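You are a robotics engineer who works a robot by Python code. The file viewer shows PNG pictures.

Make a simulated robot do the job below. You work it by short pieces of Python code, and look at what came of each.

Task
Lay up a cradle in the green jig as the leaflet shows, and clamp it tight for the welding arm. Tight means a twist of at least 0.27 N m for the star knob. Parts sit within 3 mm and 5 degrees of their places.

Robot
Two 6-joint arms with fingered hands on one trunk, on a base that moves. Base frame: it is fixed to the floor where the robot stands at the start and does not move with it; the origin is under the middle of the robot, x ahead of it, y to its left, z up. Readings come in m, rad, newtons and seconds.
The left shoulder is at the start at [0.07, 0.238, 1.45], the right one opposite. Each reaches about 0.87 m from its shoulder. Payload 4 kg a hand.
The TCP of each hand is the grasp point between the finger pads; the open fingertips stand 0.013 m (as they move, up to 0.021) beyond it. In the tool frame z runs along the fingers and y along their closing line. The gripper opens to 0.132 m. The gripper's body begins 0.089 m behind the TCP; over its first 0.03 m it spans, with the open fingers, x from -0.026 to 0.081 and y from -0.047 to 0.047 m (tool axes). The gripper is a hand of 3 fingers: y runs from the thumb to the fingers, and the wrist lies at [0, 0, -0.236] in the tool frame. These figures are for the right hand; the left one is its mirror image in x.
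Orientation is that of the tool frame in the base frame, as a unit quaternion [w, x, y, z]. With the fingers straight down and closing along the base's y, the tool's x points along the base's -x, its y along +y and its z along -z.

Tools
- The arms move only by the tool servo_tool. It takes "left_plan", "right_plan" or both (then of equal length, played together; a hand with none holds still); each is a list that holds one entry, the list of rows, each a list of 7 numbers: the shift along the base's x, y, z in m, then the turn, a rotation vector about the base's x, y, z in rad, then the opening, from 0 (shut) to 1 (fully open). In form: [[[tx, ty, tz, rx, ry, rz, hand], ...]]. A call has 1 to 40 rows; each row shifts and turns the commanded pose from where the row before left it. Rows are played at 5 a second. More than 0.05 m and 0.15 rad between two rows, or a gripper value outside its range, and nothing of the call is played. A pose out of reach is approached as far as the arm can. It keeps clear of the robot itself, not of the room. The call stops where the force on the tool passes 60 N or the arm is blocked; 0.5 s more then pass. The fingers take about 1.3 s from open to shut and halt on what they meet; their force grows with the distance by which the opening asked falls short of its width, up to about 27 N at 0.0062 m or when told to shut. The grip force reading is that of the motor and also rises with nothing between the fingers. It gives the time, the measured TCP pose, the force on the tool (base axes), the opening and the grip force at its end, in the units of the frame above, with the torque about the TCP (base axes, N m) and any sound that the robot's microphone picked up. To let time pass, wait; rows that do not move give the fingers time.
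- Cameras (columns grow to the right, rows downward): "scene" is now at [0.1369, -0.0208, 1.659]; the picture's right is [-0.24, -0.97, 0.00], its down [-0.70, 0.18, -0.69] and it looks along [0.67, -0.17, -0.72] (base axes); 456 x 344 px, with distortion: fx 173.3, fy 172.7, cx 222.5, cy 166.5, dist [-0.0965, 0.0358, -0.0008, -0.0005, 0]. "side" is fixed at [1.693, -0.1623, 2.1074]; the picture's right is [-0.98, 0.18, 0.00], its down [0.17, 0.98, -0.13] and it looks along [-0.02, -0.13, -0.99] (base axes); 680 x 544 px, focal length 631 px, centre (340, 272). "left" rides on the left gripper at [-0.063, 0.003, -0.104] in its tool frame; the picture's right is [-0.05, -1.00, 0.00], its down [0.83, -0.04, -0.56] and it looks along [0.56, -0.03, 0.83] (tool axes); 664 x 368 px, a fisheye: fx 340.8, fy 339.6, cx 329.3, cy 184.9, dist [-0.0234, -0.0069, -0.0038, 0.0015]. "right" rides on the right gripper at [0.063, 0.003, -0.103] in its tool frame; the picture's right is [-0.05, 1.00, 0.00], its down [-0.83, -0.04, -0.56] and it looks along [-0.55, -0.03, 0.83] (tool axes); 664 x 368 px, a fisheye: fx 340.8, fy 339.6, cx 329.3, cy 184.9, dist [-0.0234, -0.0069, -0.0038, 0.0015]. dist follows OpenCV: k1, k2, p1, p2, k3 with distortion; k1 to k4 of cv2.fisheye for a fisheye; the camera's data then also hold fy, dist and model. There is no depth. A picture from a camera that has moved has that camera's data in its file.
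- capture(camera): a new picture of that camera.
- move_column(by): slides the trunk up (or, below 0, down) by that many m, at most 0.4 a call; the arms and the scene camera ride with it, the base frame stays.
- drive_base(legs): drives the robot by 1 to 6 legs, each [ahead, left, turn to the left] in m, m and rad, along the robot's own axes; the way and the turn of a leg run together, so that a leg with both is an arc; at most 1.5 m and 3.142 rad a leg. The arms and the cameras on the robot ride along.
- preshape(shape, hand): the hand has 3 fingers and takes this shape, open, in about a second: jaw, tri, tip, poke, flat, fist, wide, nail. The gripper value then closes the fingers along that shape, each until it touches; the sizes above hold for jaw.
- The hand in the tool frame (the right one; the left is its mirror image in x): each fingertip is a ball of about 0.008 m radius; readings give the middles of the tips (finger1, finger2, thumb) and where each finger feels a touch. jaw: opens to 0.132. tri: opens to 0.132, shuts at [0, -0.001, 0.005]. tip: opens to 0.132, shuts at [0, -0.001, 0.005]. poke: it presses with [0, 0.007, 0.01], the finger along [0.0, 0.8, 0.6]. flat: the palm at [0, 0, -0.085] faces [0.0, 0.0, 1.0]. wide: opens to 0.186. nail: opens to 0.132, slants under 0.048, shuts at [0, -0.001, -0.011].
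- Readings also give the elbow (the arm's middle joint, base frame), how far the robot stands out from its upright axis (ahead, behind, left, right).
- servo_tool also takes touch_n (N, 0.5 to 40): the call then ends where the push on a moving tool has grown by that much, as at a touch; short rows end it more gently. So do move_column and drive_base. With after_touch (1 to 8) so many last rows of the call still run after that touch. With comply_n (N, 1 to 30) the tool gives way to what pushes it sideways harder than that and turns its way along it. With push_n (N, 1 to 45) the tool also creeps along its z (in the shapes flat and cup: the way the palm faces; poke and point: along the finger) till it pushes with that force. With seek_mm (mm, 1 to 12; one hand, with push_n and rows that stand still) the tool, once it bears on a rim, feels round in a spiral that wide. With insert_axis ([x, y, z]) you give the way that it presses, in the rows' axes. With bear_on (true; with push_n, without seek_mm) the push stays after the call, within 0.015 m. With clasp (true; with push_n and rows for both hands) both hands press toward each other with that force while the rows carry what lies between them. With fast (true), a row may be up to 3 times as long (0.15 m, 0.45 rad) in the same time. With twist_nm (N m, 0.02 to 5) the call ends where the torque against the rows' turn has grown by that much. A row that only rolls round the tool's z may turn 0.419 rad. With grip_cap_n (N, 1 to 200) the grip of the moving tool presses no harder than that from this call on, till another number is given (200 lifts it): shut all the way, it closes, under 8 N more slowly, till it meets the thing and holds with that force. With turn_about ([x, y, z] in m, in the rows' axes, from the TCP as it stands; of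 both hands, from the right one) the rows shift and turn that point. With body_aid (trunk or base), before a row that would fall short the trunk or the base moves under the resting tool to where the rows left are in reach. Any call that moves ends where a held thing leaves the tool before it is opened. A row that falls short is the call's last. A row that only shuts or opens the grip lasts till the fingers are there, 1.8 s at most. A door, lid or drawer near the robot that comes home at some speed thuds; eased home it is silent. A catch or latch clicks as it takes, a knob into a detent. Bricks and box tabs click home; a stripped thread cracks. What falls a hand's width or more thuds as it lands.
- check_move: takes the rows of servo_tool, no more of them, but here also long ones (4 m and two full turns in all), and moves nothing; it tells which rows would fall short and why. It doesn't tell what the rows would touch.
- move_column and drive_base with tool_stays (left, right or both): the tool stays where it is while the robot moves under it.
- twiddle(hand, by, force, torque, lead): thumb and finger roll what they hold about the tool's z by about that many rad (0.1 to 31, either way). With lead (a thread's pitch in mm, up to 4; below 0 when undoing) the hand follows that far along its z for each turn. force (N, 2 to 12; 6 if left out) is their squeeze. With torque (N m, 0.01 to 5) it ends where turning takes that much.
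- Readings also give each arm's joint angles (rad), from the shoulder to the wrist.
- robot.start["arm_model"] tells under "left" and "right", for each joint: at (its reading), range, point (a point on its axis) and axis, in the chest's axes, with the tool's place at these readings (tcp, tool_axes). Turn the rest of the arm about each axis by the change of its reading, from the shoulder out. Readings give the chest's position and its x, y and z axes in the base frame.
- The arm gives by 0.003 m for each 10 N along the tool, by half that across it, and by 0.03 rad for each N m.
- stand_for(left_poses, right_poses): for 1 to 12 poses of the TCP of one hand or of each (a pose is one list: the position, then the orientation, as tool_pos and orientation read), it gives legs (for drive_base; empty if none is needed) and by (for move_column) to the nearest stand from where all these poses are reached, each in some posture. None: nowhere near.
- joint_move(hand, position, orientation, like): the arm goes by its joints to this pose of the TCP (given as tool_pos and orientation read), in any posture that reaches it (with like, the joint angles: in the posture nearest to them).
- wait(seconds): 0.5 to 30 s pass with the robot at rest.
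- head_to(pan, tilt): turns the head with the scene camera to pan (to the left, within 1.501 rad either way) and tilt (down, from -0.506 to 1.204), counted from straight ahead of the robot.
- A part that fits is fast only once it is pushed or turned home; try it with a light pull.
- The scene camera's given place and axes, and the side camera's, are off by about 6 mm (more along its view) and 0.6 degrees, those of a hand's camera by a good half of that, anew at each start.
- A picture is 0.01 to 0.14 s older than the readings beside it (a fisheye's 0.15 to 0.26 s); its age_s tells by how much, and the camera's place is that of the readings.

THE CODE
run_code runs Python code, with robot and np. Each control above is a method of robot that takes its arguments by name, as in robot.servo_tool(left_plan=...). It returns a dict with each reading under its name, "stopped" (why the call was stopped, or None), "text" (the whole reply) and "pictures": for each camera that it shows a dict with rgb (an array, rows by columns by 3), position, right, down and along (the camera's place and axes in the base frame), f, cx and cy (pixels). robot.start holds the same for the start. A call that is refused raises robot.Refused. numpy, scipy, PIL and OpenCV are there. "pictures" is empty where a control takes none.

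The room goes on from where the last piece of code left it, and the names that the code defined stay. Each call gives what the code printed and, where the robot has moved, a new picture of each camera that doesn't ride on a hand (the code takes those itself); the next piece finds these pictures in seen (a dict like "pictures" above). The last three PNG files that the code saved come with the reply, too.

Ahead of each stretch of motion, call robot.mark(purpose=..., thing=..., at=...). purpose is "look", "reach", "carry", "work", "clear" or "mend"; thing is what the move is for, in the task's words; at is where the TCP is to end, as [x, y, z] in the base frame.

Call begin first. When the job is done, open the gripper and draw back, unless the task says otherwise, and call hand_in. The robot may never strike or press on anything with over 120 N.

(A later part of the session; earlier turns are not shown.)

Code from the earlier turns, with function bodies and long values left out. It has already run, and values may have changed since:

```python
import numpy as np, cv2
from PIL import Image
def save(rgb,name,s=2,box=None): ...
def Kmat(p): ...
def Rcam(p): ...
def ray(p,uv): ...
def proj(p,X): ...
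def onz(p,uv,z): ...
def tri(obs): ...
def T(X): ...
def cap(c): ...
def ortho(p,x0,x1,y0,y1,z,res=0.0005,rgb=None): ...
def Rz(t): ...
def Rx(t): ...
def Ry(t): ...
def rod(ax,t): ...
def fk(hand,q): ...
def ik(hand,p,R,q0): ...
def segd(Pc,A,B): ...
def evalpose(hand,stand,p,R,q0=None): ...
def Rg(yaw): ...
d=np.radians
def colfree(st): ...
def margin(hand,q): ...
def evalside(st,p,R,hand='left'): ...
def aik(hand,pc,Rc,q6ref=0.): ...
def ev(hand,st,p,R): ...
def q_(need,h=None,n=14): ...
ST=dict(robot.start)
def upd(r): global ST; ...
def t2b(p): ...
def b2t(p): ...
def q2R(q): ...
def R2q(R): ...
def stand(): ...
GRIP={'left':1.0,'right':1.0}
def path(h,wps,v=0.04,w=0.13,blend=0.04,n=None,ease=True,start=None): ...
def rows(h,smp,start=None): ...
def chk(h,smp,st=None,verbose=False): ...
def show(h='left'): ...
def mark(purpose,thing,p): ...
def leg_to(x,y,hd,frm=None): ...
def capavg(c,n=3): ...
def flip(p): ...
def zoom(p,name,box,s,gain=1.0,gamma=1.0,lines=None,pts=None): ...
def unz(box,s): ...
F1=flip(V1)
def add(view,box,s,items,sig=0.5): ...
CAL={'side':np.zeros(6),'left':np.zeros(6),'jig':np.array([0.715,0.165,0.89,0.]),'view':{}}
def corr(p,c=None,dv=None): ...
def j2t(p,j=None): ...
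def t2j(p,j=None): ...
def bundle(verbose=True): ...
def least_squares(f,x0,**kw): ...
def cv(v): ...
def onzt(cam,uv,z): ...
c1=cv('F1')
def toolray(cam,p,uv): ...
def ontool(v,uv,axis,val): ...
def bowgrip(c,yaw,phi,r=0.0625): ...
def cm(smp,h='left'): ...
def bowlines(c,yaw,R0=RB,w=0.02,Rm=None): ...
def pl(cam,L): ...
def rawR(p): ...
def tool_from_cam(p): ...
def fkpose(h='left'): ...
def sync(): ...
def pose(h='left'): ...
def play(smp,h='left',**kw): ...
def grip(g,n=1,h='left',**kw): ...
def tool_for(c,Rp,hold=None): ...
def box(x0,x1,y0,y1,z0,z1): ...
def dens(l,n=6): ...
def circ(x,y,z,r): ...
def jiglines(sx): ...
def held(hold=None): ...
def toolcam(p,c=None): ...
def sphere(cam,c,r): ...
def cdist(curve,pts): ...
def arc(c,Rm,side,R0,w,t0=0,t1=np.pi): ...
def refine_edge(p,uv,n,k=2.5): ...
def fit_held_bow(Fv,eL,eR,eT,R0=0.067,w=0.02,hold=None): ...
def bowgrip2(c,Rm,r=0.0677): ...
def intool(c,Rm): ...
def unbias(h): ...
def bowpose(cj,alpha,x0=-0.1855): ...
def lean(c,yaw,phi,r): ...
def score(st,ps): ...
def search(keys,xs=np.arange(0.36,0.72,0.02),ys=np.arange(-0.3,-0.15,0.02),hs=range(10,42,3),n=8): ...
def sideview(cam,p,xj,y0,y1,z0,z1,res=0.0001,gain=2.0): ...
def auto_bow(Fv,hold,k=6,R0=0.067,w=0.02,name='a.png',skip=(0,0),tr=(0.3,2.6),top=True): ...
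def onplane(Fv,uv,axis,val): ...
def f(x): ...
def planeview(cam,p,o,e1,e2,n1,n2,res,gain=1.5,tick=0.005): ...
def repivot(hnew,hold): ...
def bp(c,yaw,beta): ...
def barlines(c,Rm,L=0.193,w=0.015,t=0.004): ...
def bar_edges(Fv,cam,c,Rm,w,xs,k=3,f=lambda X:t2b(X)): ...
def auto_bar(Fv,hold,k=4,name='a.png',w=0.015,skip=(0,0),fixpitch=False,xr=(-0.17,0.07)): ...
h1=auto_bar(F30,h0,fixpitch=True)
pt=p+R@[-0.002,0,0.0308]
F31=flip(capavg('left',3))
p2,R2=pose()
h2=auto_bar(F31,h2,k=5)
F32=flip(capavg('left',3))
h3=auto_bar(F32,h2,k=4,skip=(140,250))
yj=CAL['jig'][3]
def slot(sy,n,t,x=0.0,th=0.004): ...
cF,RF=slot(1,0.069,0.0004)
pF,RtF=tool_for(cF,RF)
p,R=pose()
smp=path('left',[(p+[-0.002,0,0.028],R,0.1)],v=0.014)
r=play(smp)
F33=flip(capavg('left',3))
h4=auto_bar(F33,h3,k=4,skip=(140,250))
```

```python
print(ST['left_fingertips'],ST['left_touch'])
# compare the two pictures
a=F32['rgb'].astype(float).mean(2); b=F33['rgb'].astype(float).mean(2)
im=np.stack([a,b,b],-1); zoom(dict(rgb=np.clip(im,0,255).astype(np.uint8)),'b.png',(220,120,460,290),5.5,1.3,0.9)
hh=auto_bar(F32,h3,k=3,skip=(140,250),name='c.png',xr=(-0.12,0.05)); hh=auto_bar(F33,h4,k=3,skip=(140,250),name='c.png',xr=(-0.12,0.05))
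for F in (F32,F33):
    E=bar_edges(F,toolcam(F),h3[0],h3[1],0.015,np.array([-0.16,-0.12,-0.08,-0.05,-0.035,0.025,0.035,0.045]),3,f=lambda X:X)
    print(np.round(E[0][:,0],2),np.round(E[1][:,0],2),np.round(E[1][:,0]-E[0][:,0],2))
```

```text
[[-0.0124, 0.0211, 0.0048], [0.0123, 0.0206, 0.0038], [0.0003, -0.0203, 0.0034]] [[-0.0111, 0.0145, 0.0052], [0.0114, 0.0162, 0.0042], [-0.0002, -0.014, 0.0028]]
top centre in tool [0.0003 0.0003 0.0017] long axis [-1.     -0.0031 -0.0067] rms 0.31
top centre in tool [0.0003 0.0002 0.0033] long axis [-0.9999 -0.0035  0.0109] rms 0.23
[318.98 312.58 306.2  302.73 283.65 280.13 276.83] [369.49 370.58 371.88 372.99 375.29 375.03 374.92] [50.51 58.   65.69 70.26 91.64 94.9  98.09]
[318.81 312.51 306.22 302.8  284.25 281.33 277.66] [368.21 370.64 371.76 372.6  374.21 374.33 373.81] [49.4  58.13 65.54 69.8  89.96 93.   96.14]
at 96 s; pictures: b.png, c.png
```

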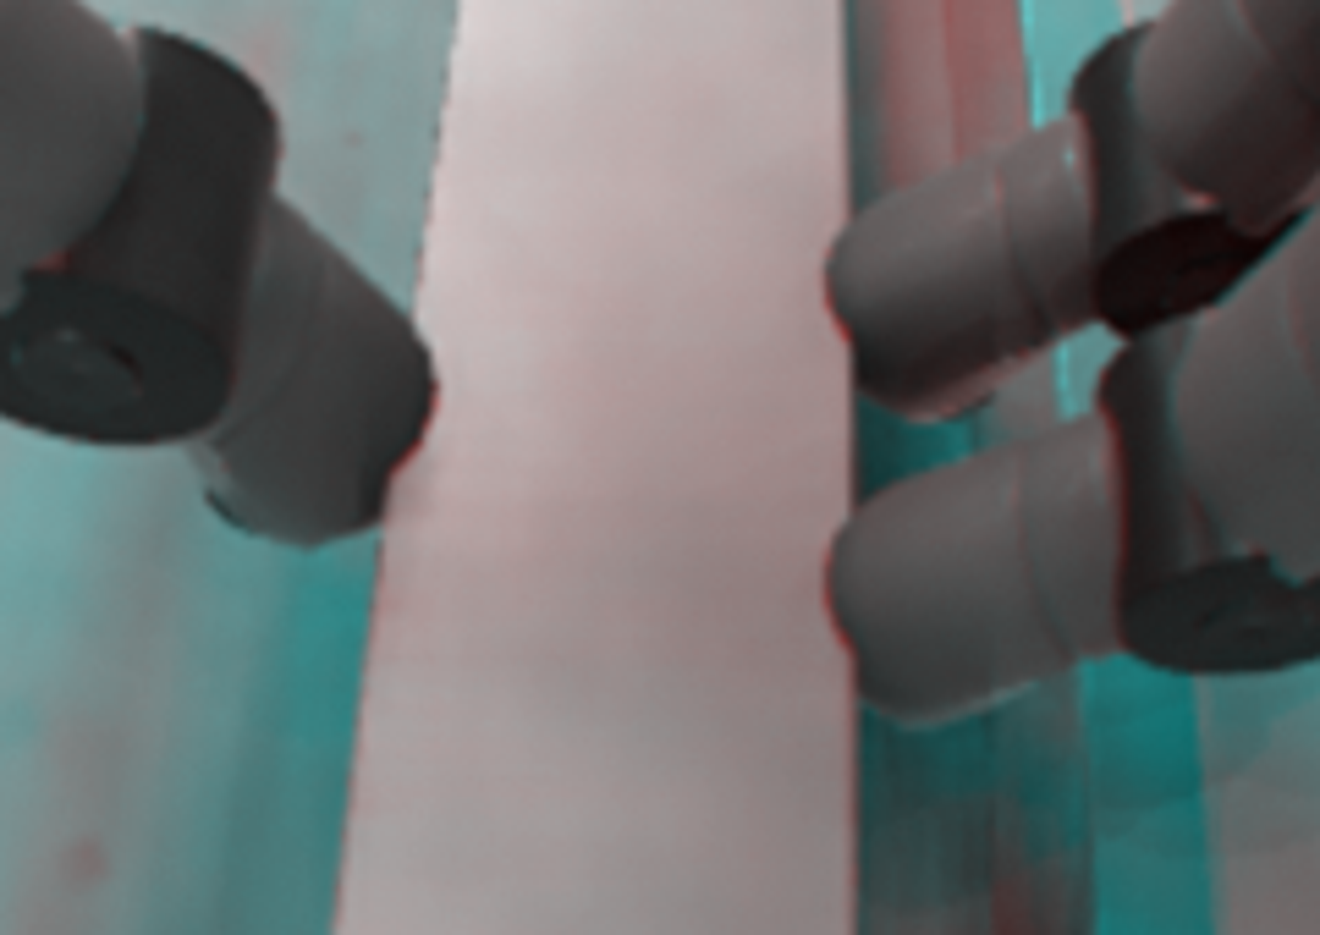

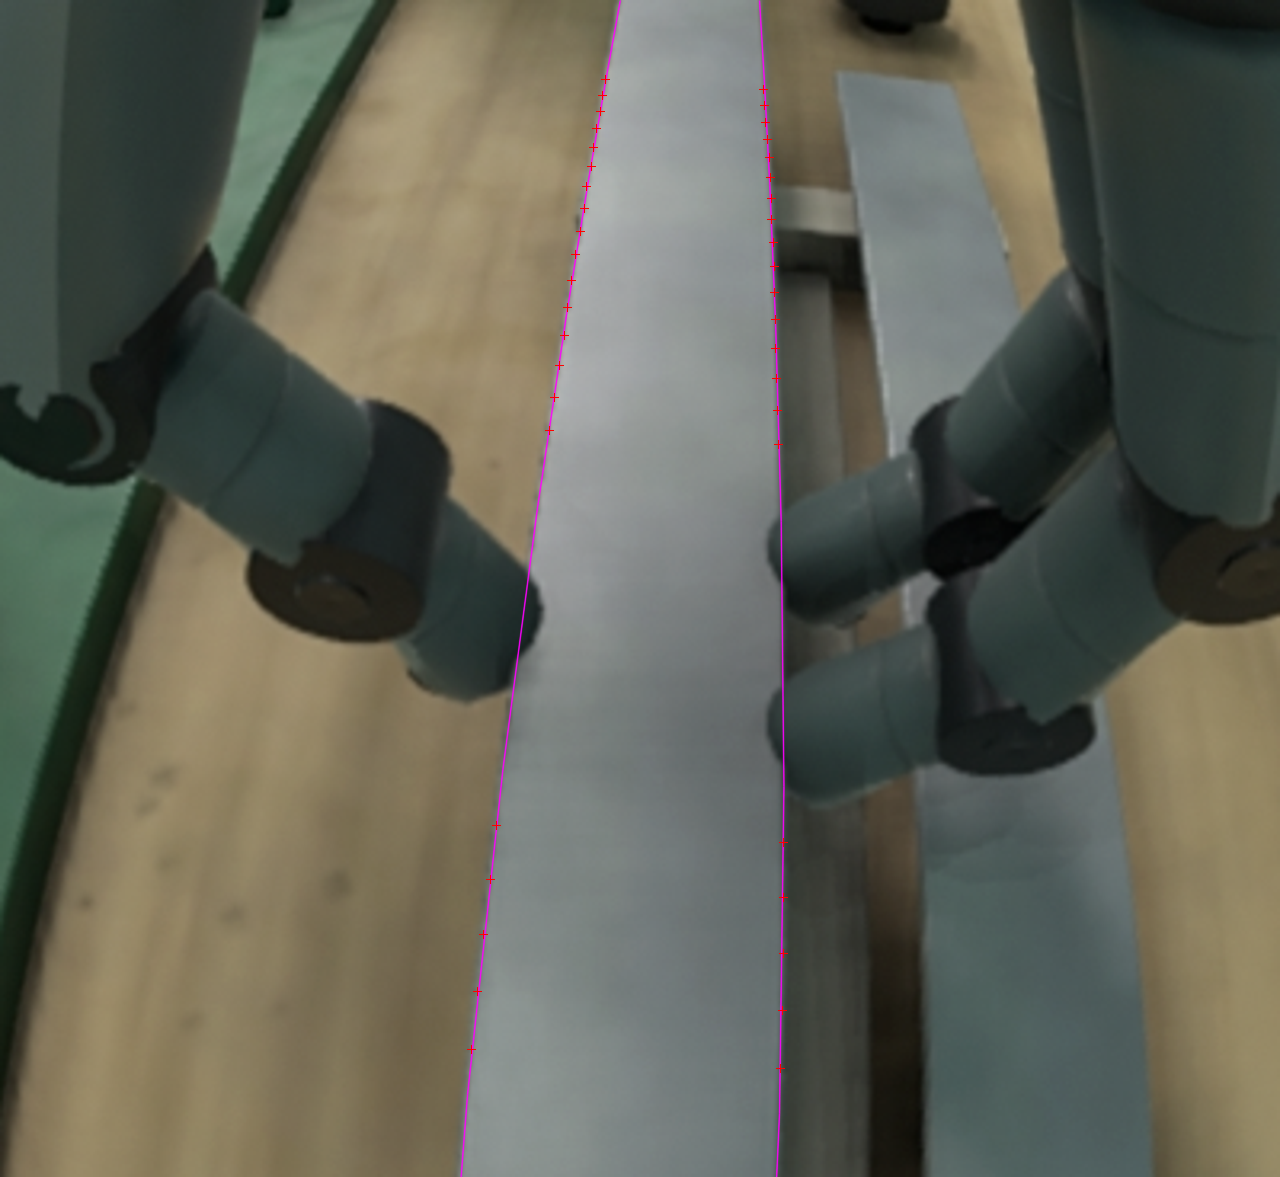

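```python
r=upd(robot.wait(seconds=0.6)); sync(); show(); print([l for l in r['text'].split('\n') if 'touch' in l.lower() or 'tips' in l.lower()])
F34=flip(capavg('left',4))
h5=auto_bar(F34,h4,k=3,skip=(140,250))
for F in (F33,F34):
    E=bar_edges(F,toolcam(F),h3[0],h3[1],0.015,np.array([-0.16,-0.12,-0.08,-0.05,-0.035,0.025,0.035,0.045]),3,f=lambda X:X)
    print(np.round(E[0][:,0],2),np.round(E[1][:,0],2),np.round(E[1][:,0]-E[0][:,0],2))
```

```text
t 96.8 stop: None | p [0.7805 0.351  0.9069] rpy [1.99 0.13 0.48] F [-0.278   0.0522 -3.6   ] T [0.0083 0.0056 0.01  ] gap 0.0286 grip 21.7 zc 1.4884
['left_fingertips: [[-0.0124, 0.0211, 0.0048], [0.0123, 0.0206, 0.0038], [0.0003, -0.0203, 0.0034]]', 'left_touch: [[-0.0103, 0.016, 0.005], [0.0124, 0.0154, 0.0042], [0.0004, -0.0143, 0.0025]]', 'right_fingertips: [[0.0119, 0.0731, 0.0053], [-0.0117, 0.0742, 0.0047], [-0.0006, -0.0752, 0.0044]]']
top centre in tool [0.0003 0.0002 0.0032] long axis [-0.9999 -0.0033  0.0151] rms 0.32
[318.81 312.51 306.22 302.8  284.25 281.33 277.66] [368.21 370.64 371.76 372.6  374.21 374.33 373.81] [49.4  58.13 65.54 69.8  89.96 93.   96.14]
[318.72 312.62 306.24 302.78 284.66 281.4  277.87] [368.25 370.69 371.81 372.66 374.19 374.28 373.86] [49.53 58.06 65.58 69.88 89.54 92.88 95.99]
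at 97 s; pictures: scene, side, a.png
```

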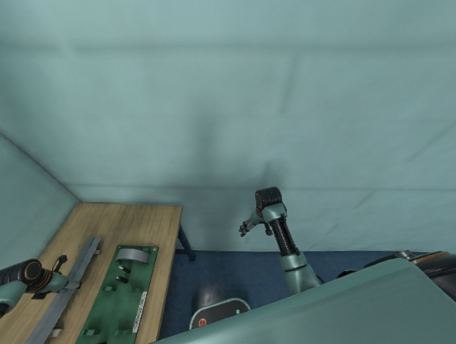

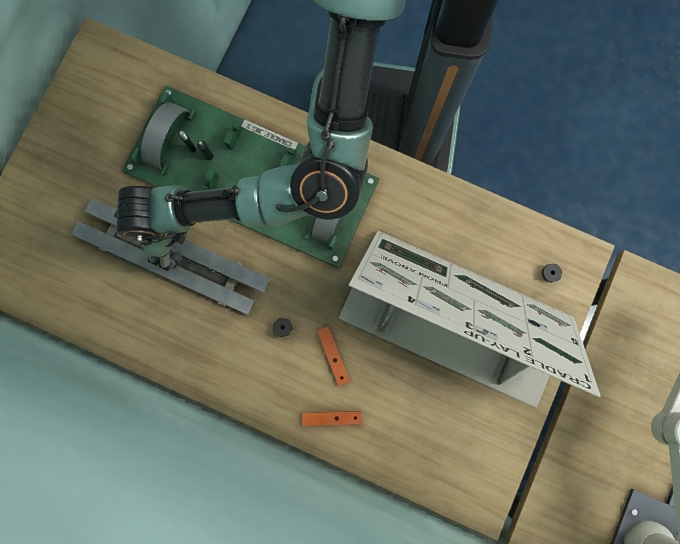

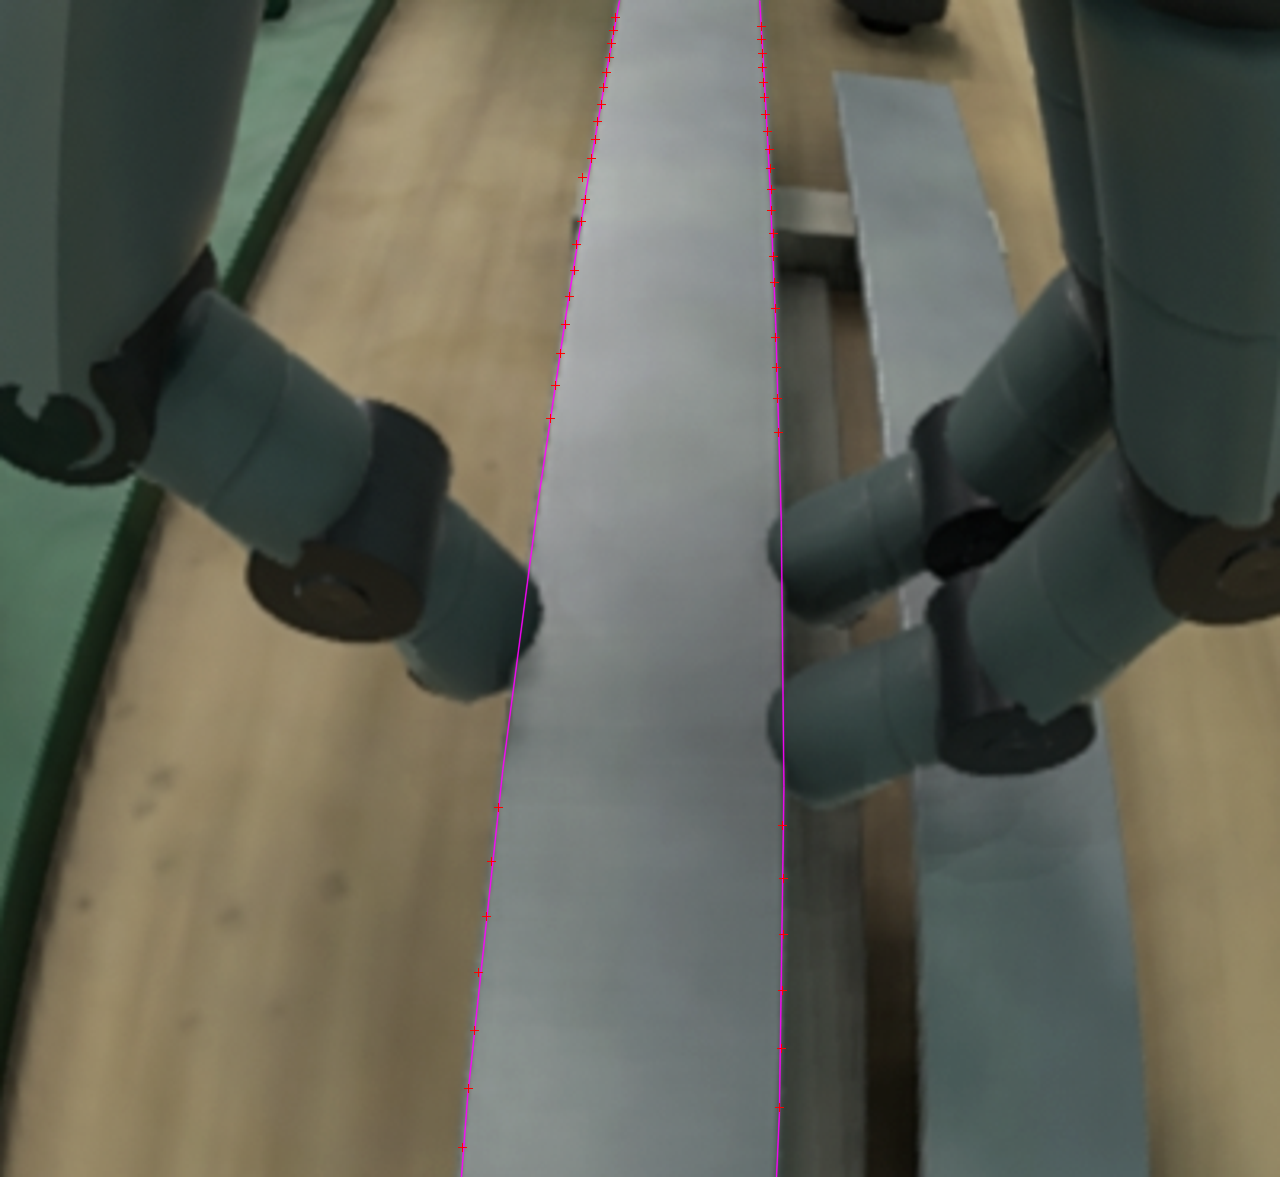

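```python
HOLD=(np.array([0.0003,0.0002,0.003]),h4[1])
c0,R0=held()
cP,RP=slot(1,0.080,0.030); pP,RtP=tool_for(cP,RP)
pM,RtM=tool_for([0.735,0.29,0.948],Rz(yj)@Rx(-d(38)))
smp=path('left',[(pM,RtM,0.1),(pP,RtP,0.1)],v=0.022,w=0.11,blend=0.03)
chk('left',smp); cm(smp)
for p_,R_,g_ in smp[::2]:
    c_=p_+R_@HOLD[0]; Rm=R_@HOLD[1]; print(t2j(c_).round(3),'low edge',t2j(c_+Rm@[0,0.015,-0.004]).round(3))
cI,RI=slot(1,0.069,0.0); print(ev('left',stand(),*tool_for(cI,RI)))
```

```text
left rows 12 min margin 0.14 min leaflet clearance 0.112 q6 0.54 1.1 max dq 0.13
every row is in reach
[0.058 0.186 0.034] low edge [0.058 0.2   0.03 ]
[0.045 0.168 0.047] low edge [0.045 0.182 0.039]
[0.031 0.149 0.06 ] low edge [0.031 0.161 0.05 ]
[0.017 0.128 0.072] low edge [0.017 0.137 0.059]
[0.008 0.094 0.071] low edge [0.008 0.101 0.057]
[0.001 0.062 0.068] low edge [0.001 0.066 0.053]
None
at 97 s; pictures: scene, side
```

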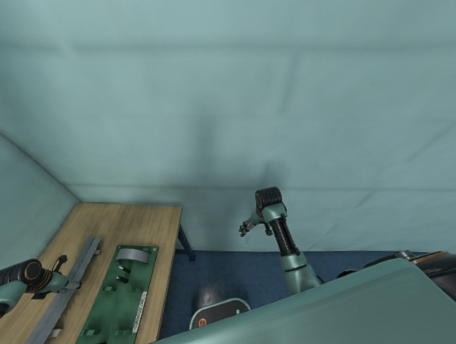

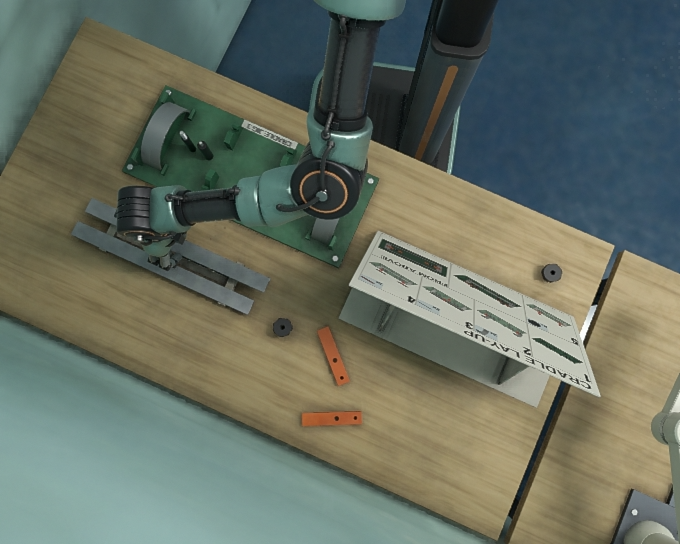

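```python
st=stand(); print(st)
pI,RtI=tool_for(cI,RI)
pB=np.array([0.795,0.403,0.881]); RB=Rg(0.009)@Rx(-d(2))
print(np.allclose(pose()[1],RB,atol=0.01))
for zc in (1.489,1.47,1.45,1.43,1.41,1.39,1.36):
    s_=(st[0],st[1],st[2],zc); o=[]
    for nm,(p_,R_) in dict(now=pose(),P=(pP,RtP),I=(pI,RtI),out=(pI-0.04*RtI[:,2],RtI),B=(pB,RB),Bup=(pB+[0,0,0.05],RB)).items():
        e=ev('left',s_,p_,R_); o.append(nm+(' None' if e is None else ' mg%.2f cl%.3f q1 %.2f q3 %.2f q5 %.2f'%(e[0],e[1],e[2][1],e[2][3],e[2][5])))
    print(zc,' | '.join(o))
cm(smp+[(pI,RtI,0.1)])
```

```text
(np.float64(0.5787599016860624), np.float64(-0.2720302722310152), np.float64(0.2786756024965055), 1.4884)
True
1.489 now mg0.74 cl0.113 q1 0.75 q3 1.30 q5 -1.27 | P mg0.14 cl0.136 q1 0.70 q3 0.58 q5 -1.87 | I None | out None | B mg0.60 cl0.148 q1 0.68 q3 0.90 q5 -1.19 | Bup mg0.71 cl0.128 q1 0.79 q3 1.13 q5 -1.30
1.47 now mg0.71 cl0.099 q1 0.80 q3 1.37 q5 -1.29 | P mg0.13 cl0.112 q1 0.74 q3 0.75 q5 -1.88 | I None | out None | B mg0.69 cl0.128 q1 0.72 q3 0.99 q5 -1.23 | Bup mg0.68 cl0.112 q1 0.83 q3 1.20 q5 -1.33
1.45 now mg0.69 cl0.084 q1 0.85 q3 1.44 q5 -1.32 | P mg0.13 cl0.092 q1 0.79 q3 0.88 q5 -1.87 | I mg0.12 cl0.121 q1 0.71 q3 0.60 q5 -1.88 | out mg0.05 cl0.149 q1 0.74 q3 0.35 q5 -1.94 | B mg0.73 cl0.109 q1 0.76 q3 1.08 q5 -1.28 | Bup mg0.65 cl0.097 q1 0.88 q3 1.27 q5 -1.36
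1.43 now mg0.68 cl0.072 q1 0.91 q3 1.50 q5 -1.33 | P mg0.15 cl0.074 q1 0.84 q3 0.99 q5 -1.86 | I mg0.12 cl0.096 q1 0.76 q3 0.76 q5 -1.89 | out mg0.04 cl0.112 q1 0.79 q3 0.61 q5 -1.96 | B mg0.69 cl0.092 q1 0.81 q3 1.16 q5 -1.31 | Bup mg0.63 cl0.084 q1 0.93 q3 1.33 q5 -1.38
1.41 now mg0.67 cl0.062 q1 0.98 q3 1.55 q5 -1.34 | P mg0.16 cl0.059 q1 0.90 q3 1.08 q5 -1.84 | I mg0.12 cl0.076 q1 0.81 q3 0.89 q5 -1.88 | out mg0.04 cl0.087 q1 0.84 q3 0.76 q5 -1.96 | B mg0.66 cl0.077 q1 0.85 q3 1.23 q5 -1.35 | Bup mg0.61 cl0.073 q1 0.99 q3 1.38 q5 -1.40
1.39 now mg0.68 cl0.056 q1 1.06 q3 1.61 q5 -1.33 | P mg0.19 cl0.045 q1 0.96 q3 1.16 q5 -1.82 | I mg0.14 cl0.058 q1 0.86 q3 1.00 q5 -1.87 | out mg0.05 cl0.067 q1 0.89 q3 0.88 q5 -1.96 | B mg0.64 cl0.062 q1 0.90 q3 1.30 q5 -1.37 | Bup mg0.60 cl0.064 q1 1.05 q3 1.43 q5 -1.41
1.36 now mg0.71 cl0.060 q1 1.20 q3 1.67 q5 -1.29 | P mg0.24 cl0.031 q1 1.06 q3 1.27 q5 -1.77 | I mg0.17 cl0.034 q1 0.95 q3 1.13 q5 -1.84 | out mg0.08 cl0.042 q1 0.98 q3 1.01 q5 -1.93 | B mg0.61 cl0.044 q1 0.99 q3 1.38 q5 -1.40 | Bup mg0.60 cl0.057 q1 1.15 q3 1.49 q5 -1.41
left hand would fall short: row 13 (row 13: the arm is stretched; short by 0.012 m and 0.0 rad; the last pose is in reach with the trunk moved by -0.1 m; with body_aid the robot looks for a place from which the rows are in reach)
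at 97 s; pictures: scene, side
```

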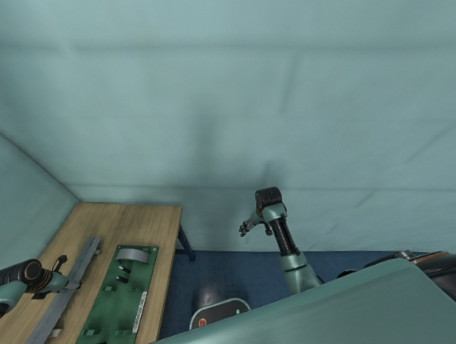

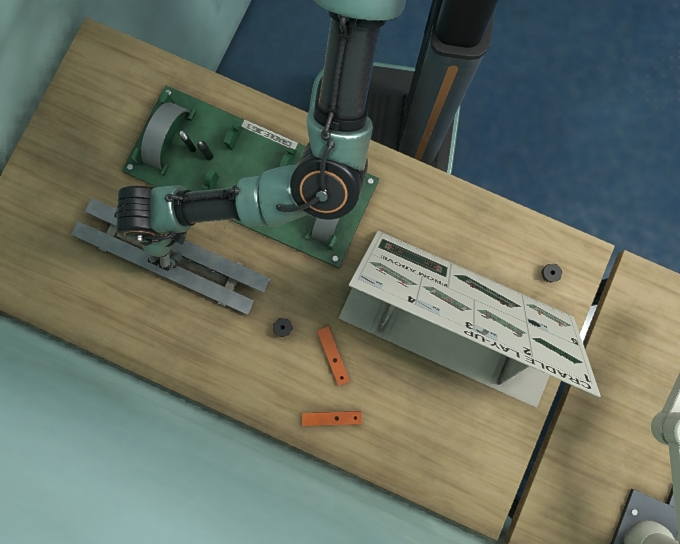

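```python
r=upd(robot.move_column(by=-0.06,tool_stays='left')); sync(); show(); print([l for l in r['text'].split('\n') if 'left_touch' in l.lower()])
F35=flip(capavg('left',3)); h6=auto_bar(F35,h5,k=3,skip=(140,250))
if h6[0][2]<0.0040 and abs(h6[1][2,0])<0.04:
    smp=path('left',[(pM,RtM,0.1),(pP,RtP,0.1)],v=0.022,w=0.11,blend=0.03)
    chk('left',smp); r=play(smp)
    F36=flip(capavg('left',3)); h7=auto_bar(F36,h6,k=3,skip=(140,250))
    c_,Rm=held(h7); cam=corr(F36)
    zoom(F36,'b.png',(0,0,664,368),2.2,1.3,0.9,lines=pl(cam,jiglines(-1)))
```

```text
t 98.3 stop: None | p [0.7818 0.3506 0.9083] rpy [2.01 0.01 0.42] F [ 0.3083 -0.2738 -3.5   ] T [-0.0061  0.0443  0.01  ] gap 0.0286 grip 21.5 zc 1.4294
['left_touch: [[-0.0109, 0.0156, 0.0052], [0.0124, 0.0162, 0.0039], [0.0, -0.0138, 0.0024]]']
top centre in tool [0.0003 0.0003 0.0031] long axis [-0.9999 -0.0026  0.0158] rms 0.36
left rows 12 min margin 0.15 min leaflet clearance 0.072 q6 0.78 1.23 max dq 0.14
t 101.0 stop: None | p [0.7197 0.2197 0.9412] rpy [-57.99  -0.12   1.26] F [ 0.2738  0.3083 -2.6   ] T [ 0.0195 -0.0109 -0.01  ] gap 0.0286 grip 22.1 zc 1.4295
   err to aim mm [-0.8  0.2 -0.1] deg [-0.03  0.09  0.18] | reading-cam [-0.9 -1.   1.2]
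    ['left_touch: [[-0.0111, 0.0158, 0.0042], [0.0115, 0.016, 0.0048], [-0.0003, -0.0138, 0.0034]]']
top centre in tool [0.0003 0.0006 0.0015] long axis [-0.9999 -0.0071  0.0074] rms 0.65
at 101 s; pictures: scene, side, a.png, b.png
```

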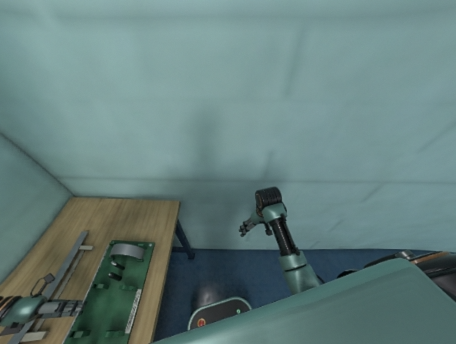

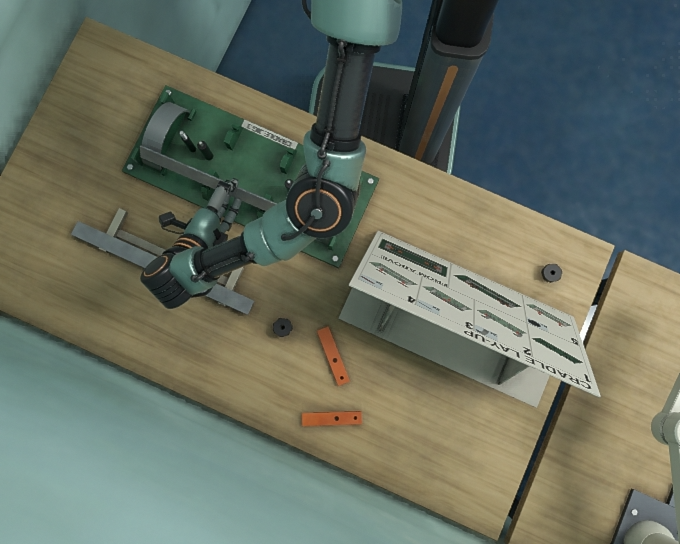

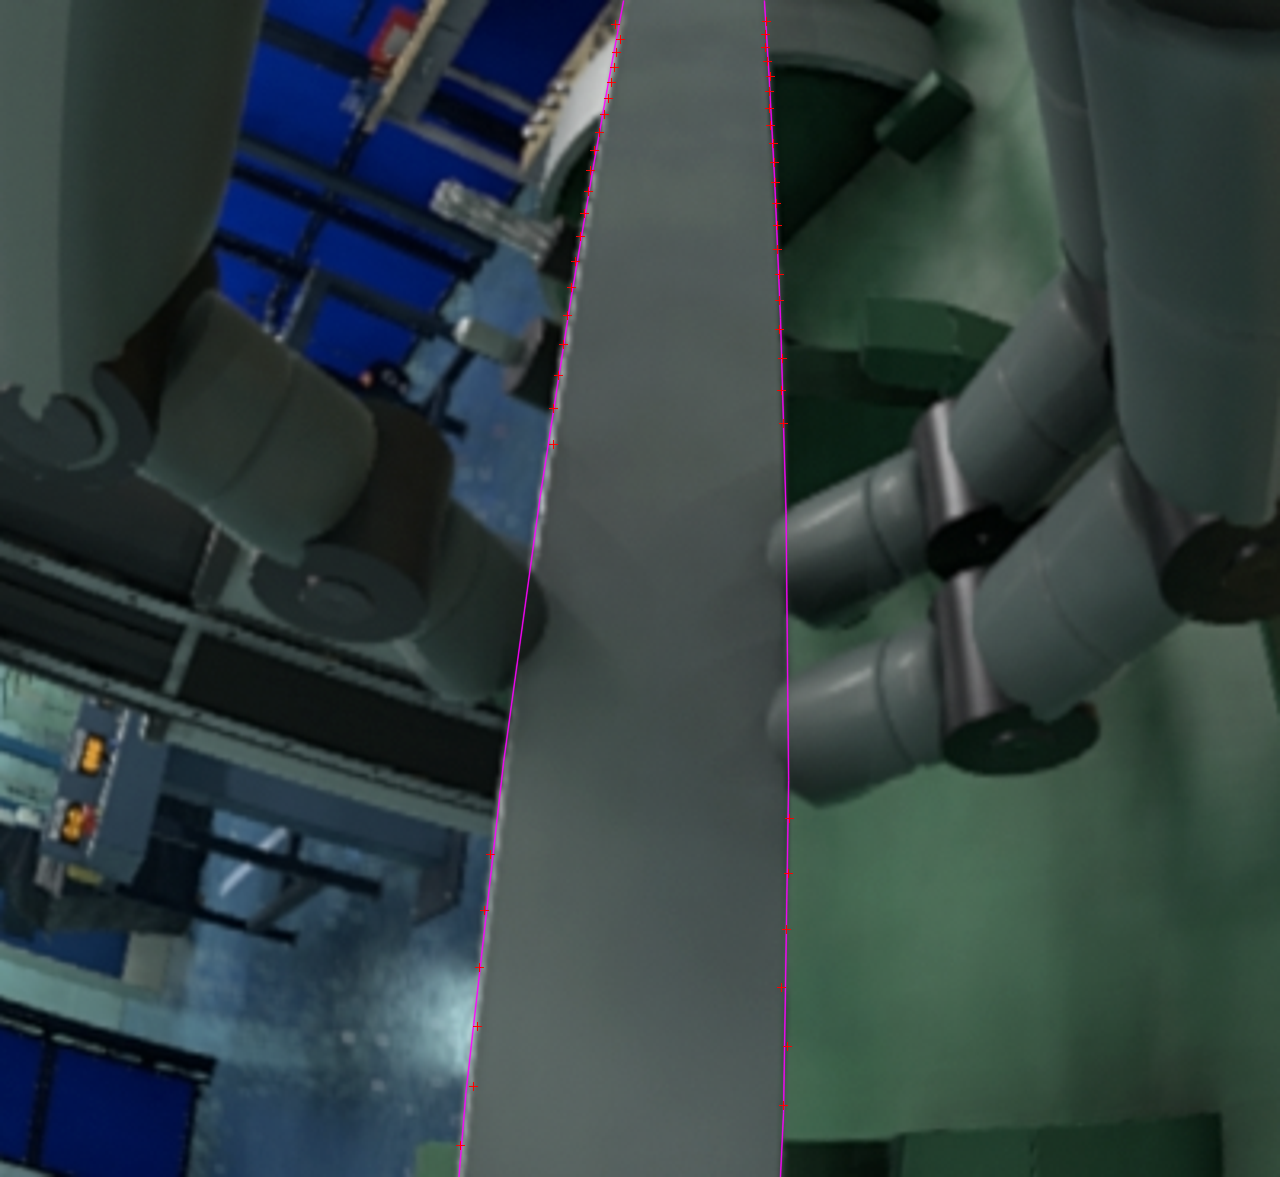

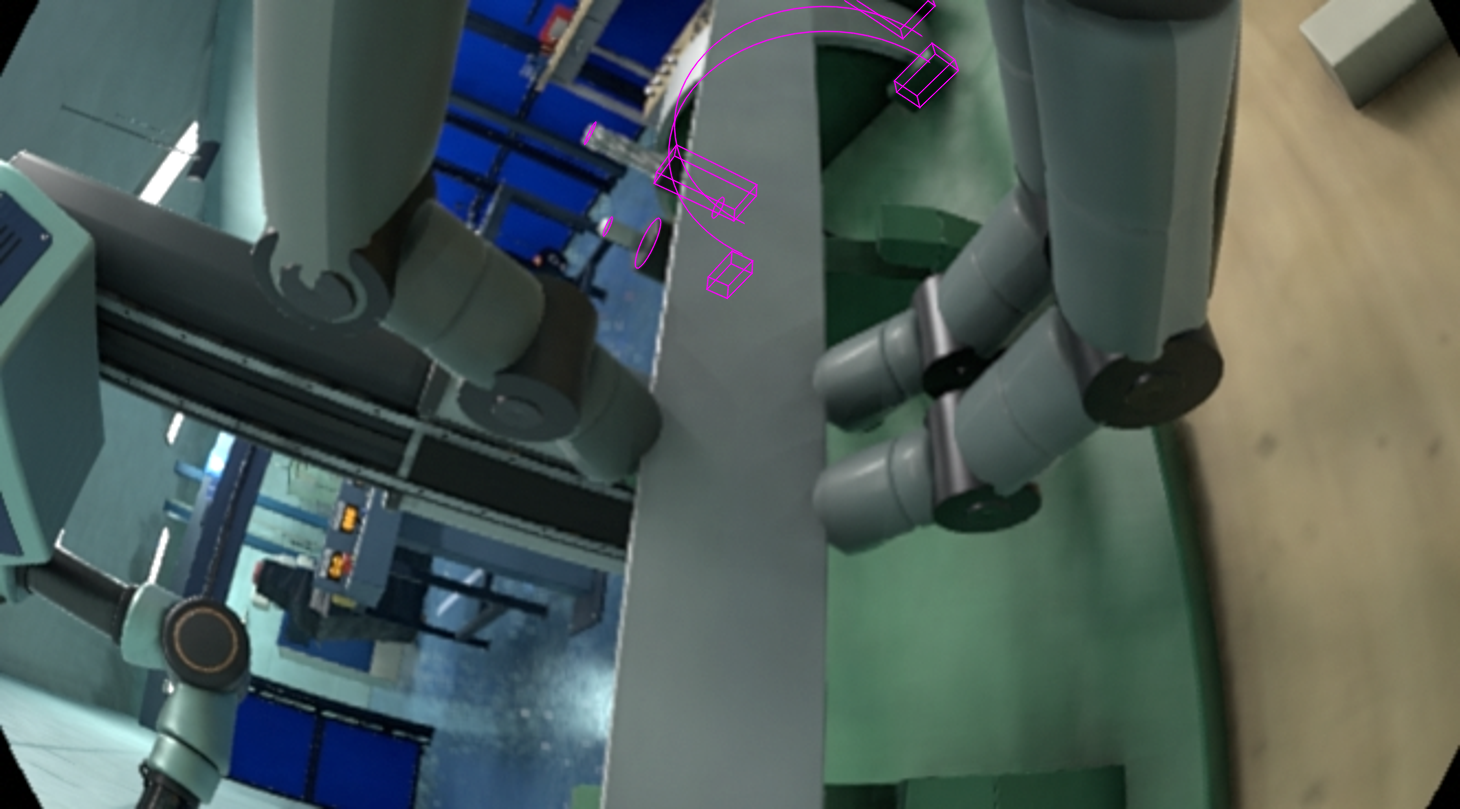

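```python
S6=capavg('side',6); Sc=corr(S6)
HOLD=(np.array([0.0003,0.0005,0.0022]),h7[1])
c_,Rm=held(); print(t2j(c_),(Rz(-yj)@Rm)[:,0])
zoom(S6,'a.png',(115,80,235,200),10,1.5,0.85)
zoom(S6,'b.png',(115,80,235,200),10,1.5,0.85,lines=pl(Sc,jiglines(1)+barlines(c_,Rm,L=0.19275)))
zoom(S6,'c.png',(270,170,390,280),10,1.5,0.85,lines=pl(Sc,jiglines(-1)+barlines(c_,Rm,L=0.19275)))
```

```text
[-0.0008  0.0571  0.067 ] [1.     0.0051 0.0042]
at 101 s; pictures: a.png, b.png, c.png
```

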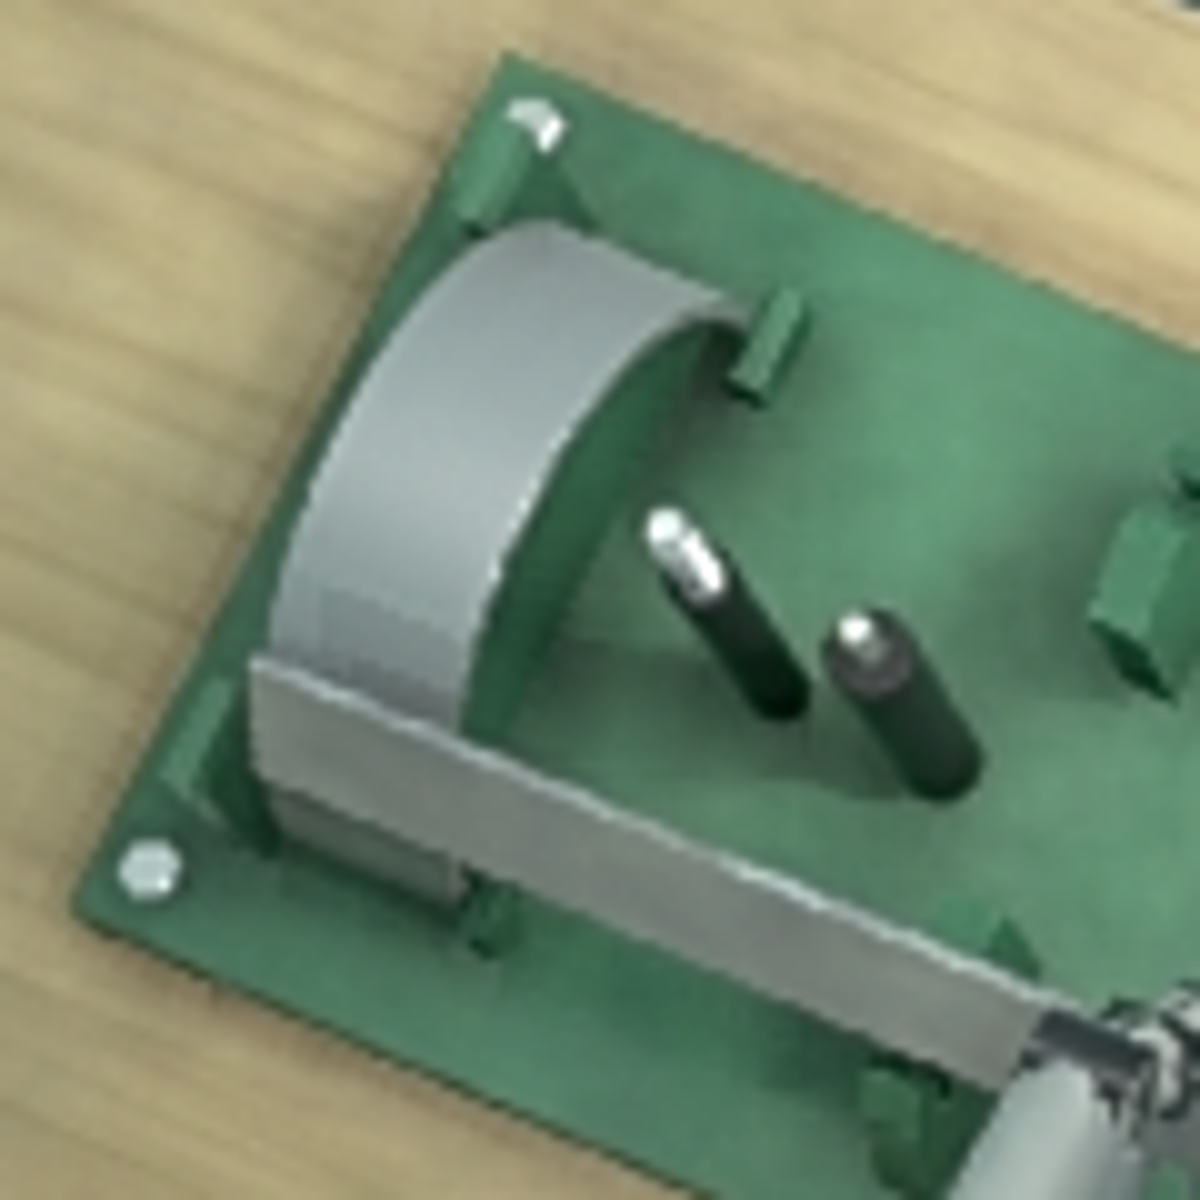

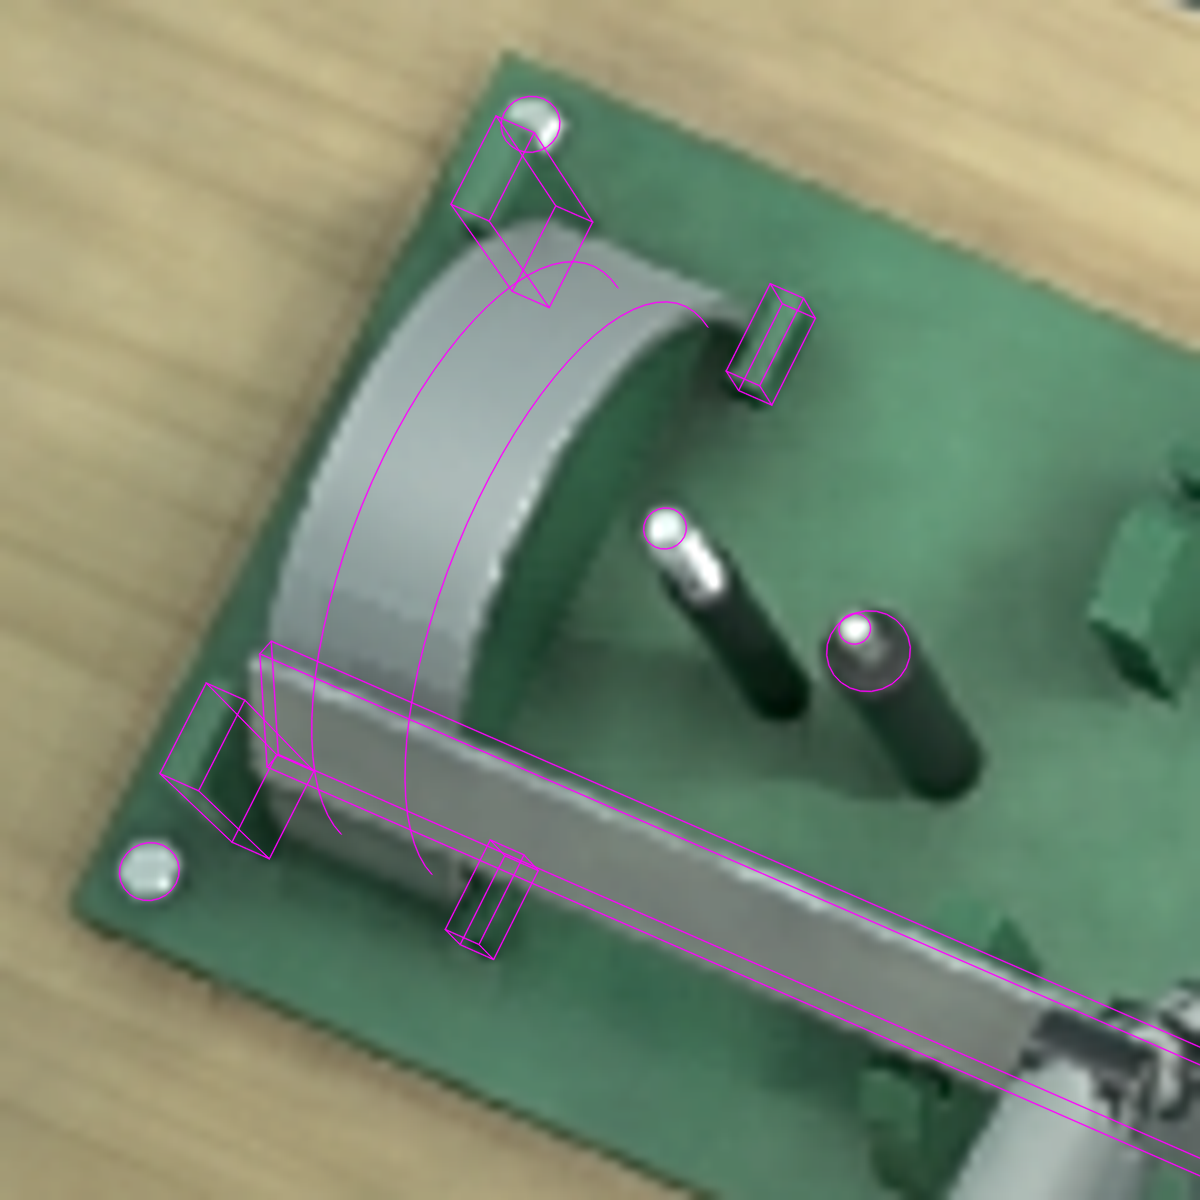

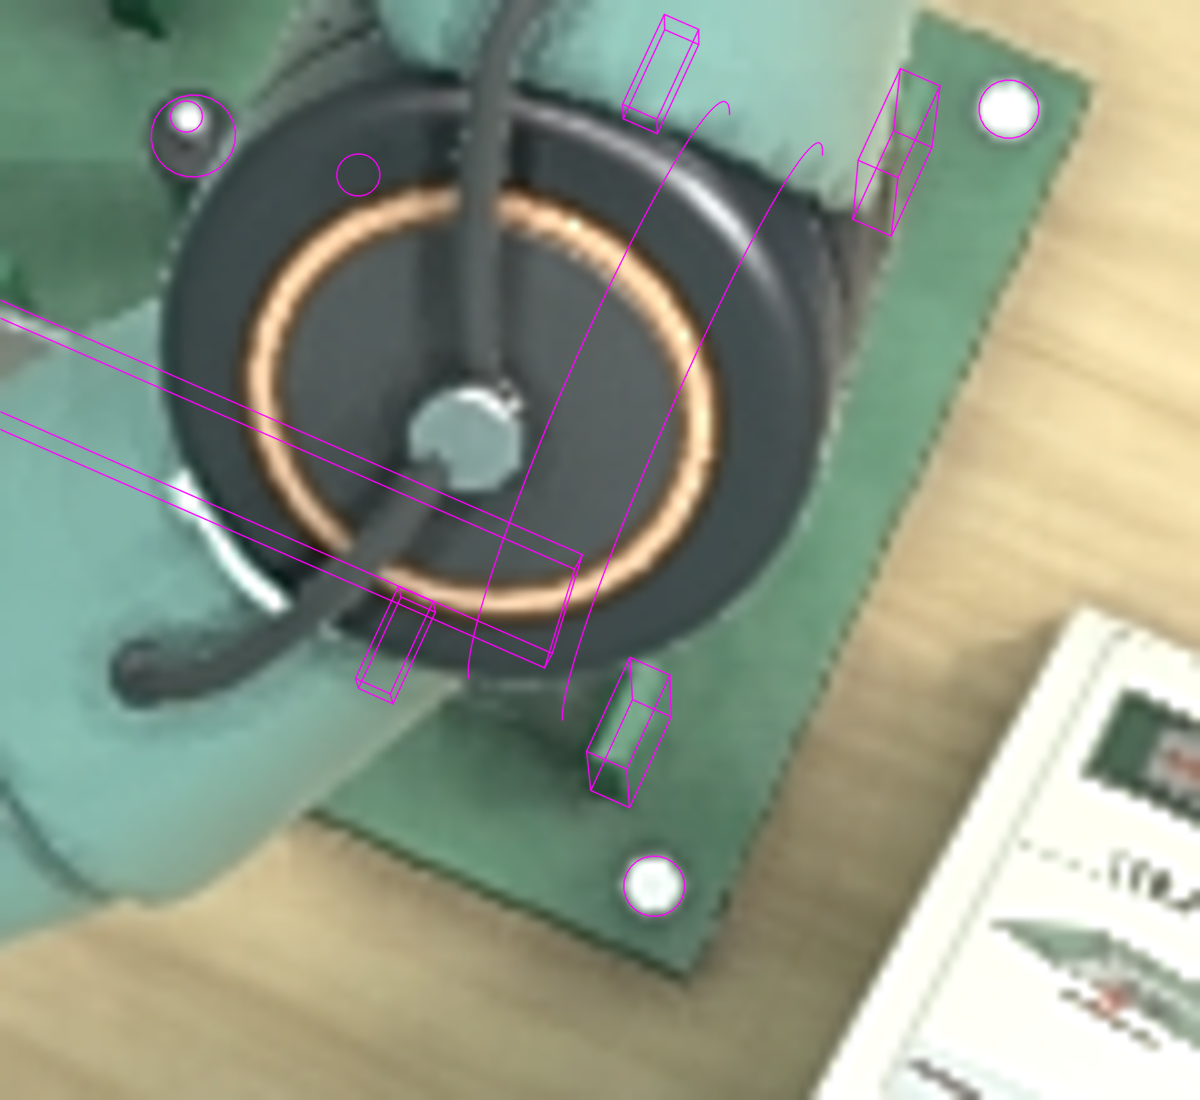

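```python
ims={k:v for k,v in globals().items() if isinstance(v,dict) and 'rgb' in v and 'position' in v}
LC=t2b([0.23,0.233,0.995])
for k,v in ims.items():
    try:
        uv=proj(v,LC)[0]; dist=np.linalg.norm(np.array(v['position'])-LC); H,W=v['rgb'].shape[:2]
        if 0<uv[0]<W and 0<uv[1]<H and (LC-np.array(v['position']))@np.array(v['along'])>0: print(k,uv.round(),dist.round(2),W,b2t(v['position']).round(2))
    except Exception as e: pass
import glob
print(sorted(glob.glob('*.png')))
```

```text
S0 [474. 301.] 1.14 680 [0.41 0.42 2.11]
C0 [206. 107.] 1.48 456 [-0.96 -0.34  1.66]
V1 [342. 160.] 0.34 664 [ 0.25 -0.06  1.16]
C1 [ 94. 208.] 1.02 456 [ 0.06 -0.48  1.7 ]
S1 [474. 301.] 1.14 680 [0.41 0.42 2.11]
V2 [635. 183.] 0.59 664 [ 0.68 -0.12  1.16]
F1 [321. 207.] 0.34 664 [ 0.25 -0.06  1.16]
F2 [ 28. 184.] 0.59 664 [ 0.68 -0.12  1.16]
Sc [474. 303.] 1.13 680 [0.4  0.42 2.1 ]
c1 [320. 207.] 0.34 664 [ 0.26 -0.06  1.16]
F8 [ 20. 115.] 0.38 664 [0.54 0.04 1.07]
F9 [ 20. 115.] 0.38 664 [0.54 0.04 1.07]
S9 [474. 301.] 1.14 680 [0.41 0.42 2.11]
tc [307.  62.] 1.88 664 [-1.14 -0.44 -0.1 ]
cam9 [ 18. 116.] 0.37 664 [0.54 0.04 1.07]
F12 [ 5. 67.] 0.36 664 [0.54 0.04 1.03]
S12 [474. 301.] 1.14 680 [0.41 0.42 2.11]
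S13 [474. 301.] 1.14 680 [0.41 0.42 2.11]
S15 [474. 301.] 1.14 680 [0.41 0.42 2.11]
F16 [139.   6.] 0.41 664 [0.61 0.14 1.13]
S16 [474. 301.] 1.14 680 [0.41 0.42 2.11]
F17 [53. 13.] 0.64 664 [0.84 0.09 1.13]
S17 [474. 301.] 1.14 680 [0.41 0.42 2.11]
S27 [474. 301.] 1.14 680 [0.41 0.42 2.11]
S29 [474. 301.] 1.14 680 [0.41 0.42 2.11]
S30 [474. 301.] 1.14 680 [0.41 0.42 2.11]
S [474. 301.] 1.14 680 [0.41 0.42 2.11]
S6 [474. 301.] 1.14 680 [0.41 0.42 2.11]
['a.png', 'b.png', 'c.png']
at 101 s; pictures: none, as the robot has not moved
```

```python
e2=np.array([0,0.309-0.157,1.129-0.8665]); e2/=np.linalg.norm(e2)
im=planeview(c1,F1,[0.019,0.157,0.8665],[1,0,0],e2,(-0.005,0.425),(-0.005,0.31),0.0003,gain=1.0,tick=1); Image.fromarray(im).save('a.png')
im=planeview(c1,F1,[0.019,0.157,0.8665],[1,0,0],e2,(0.27,0.425),(0.0,0.14),0.00012,gain=1.1,tick=1); Image.fromarray(im).save('b.png')
```

```text
at 101 s; pictures: a.png, b.png
```

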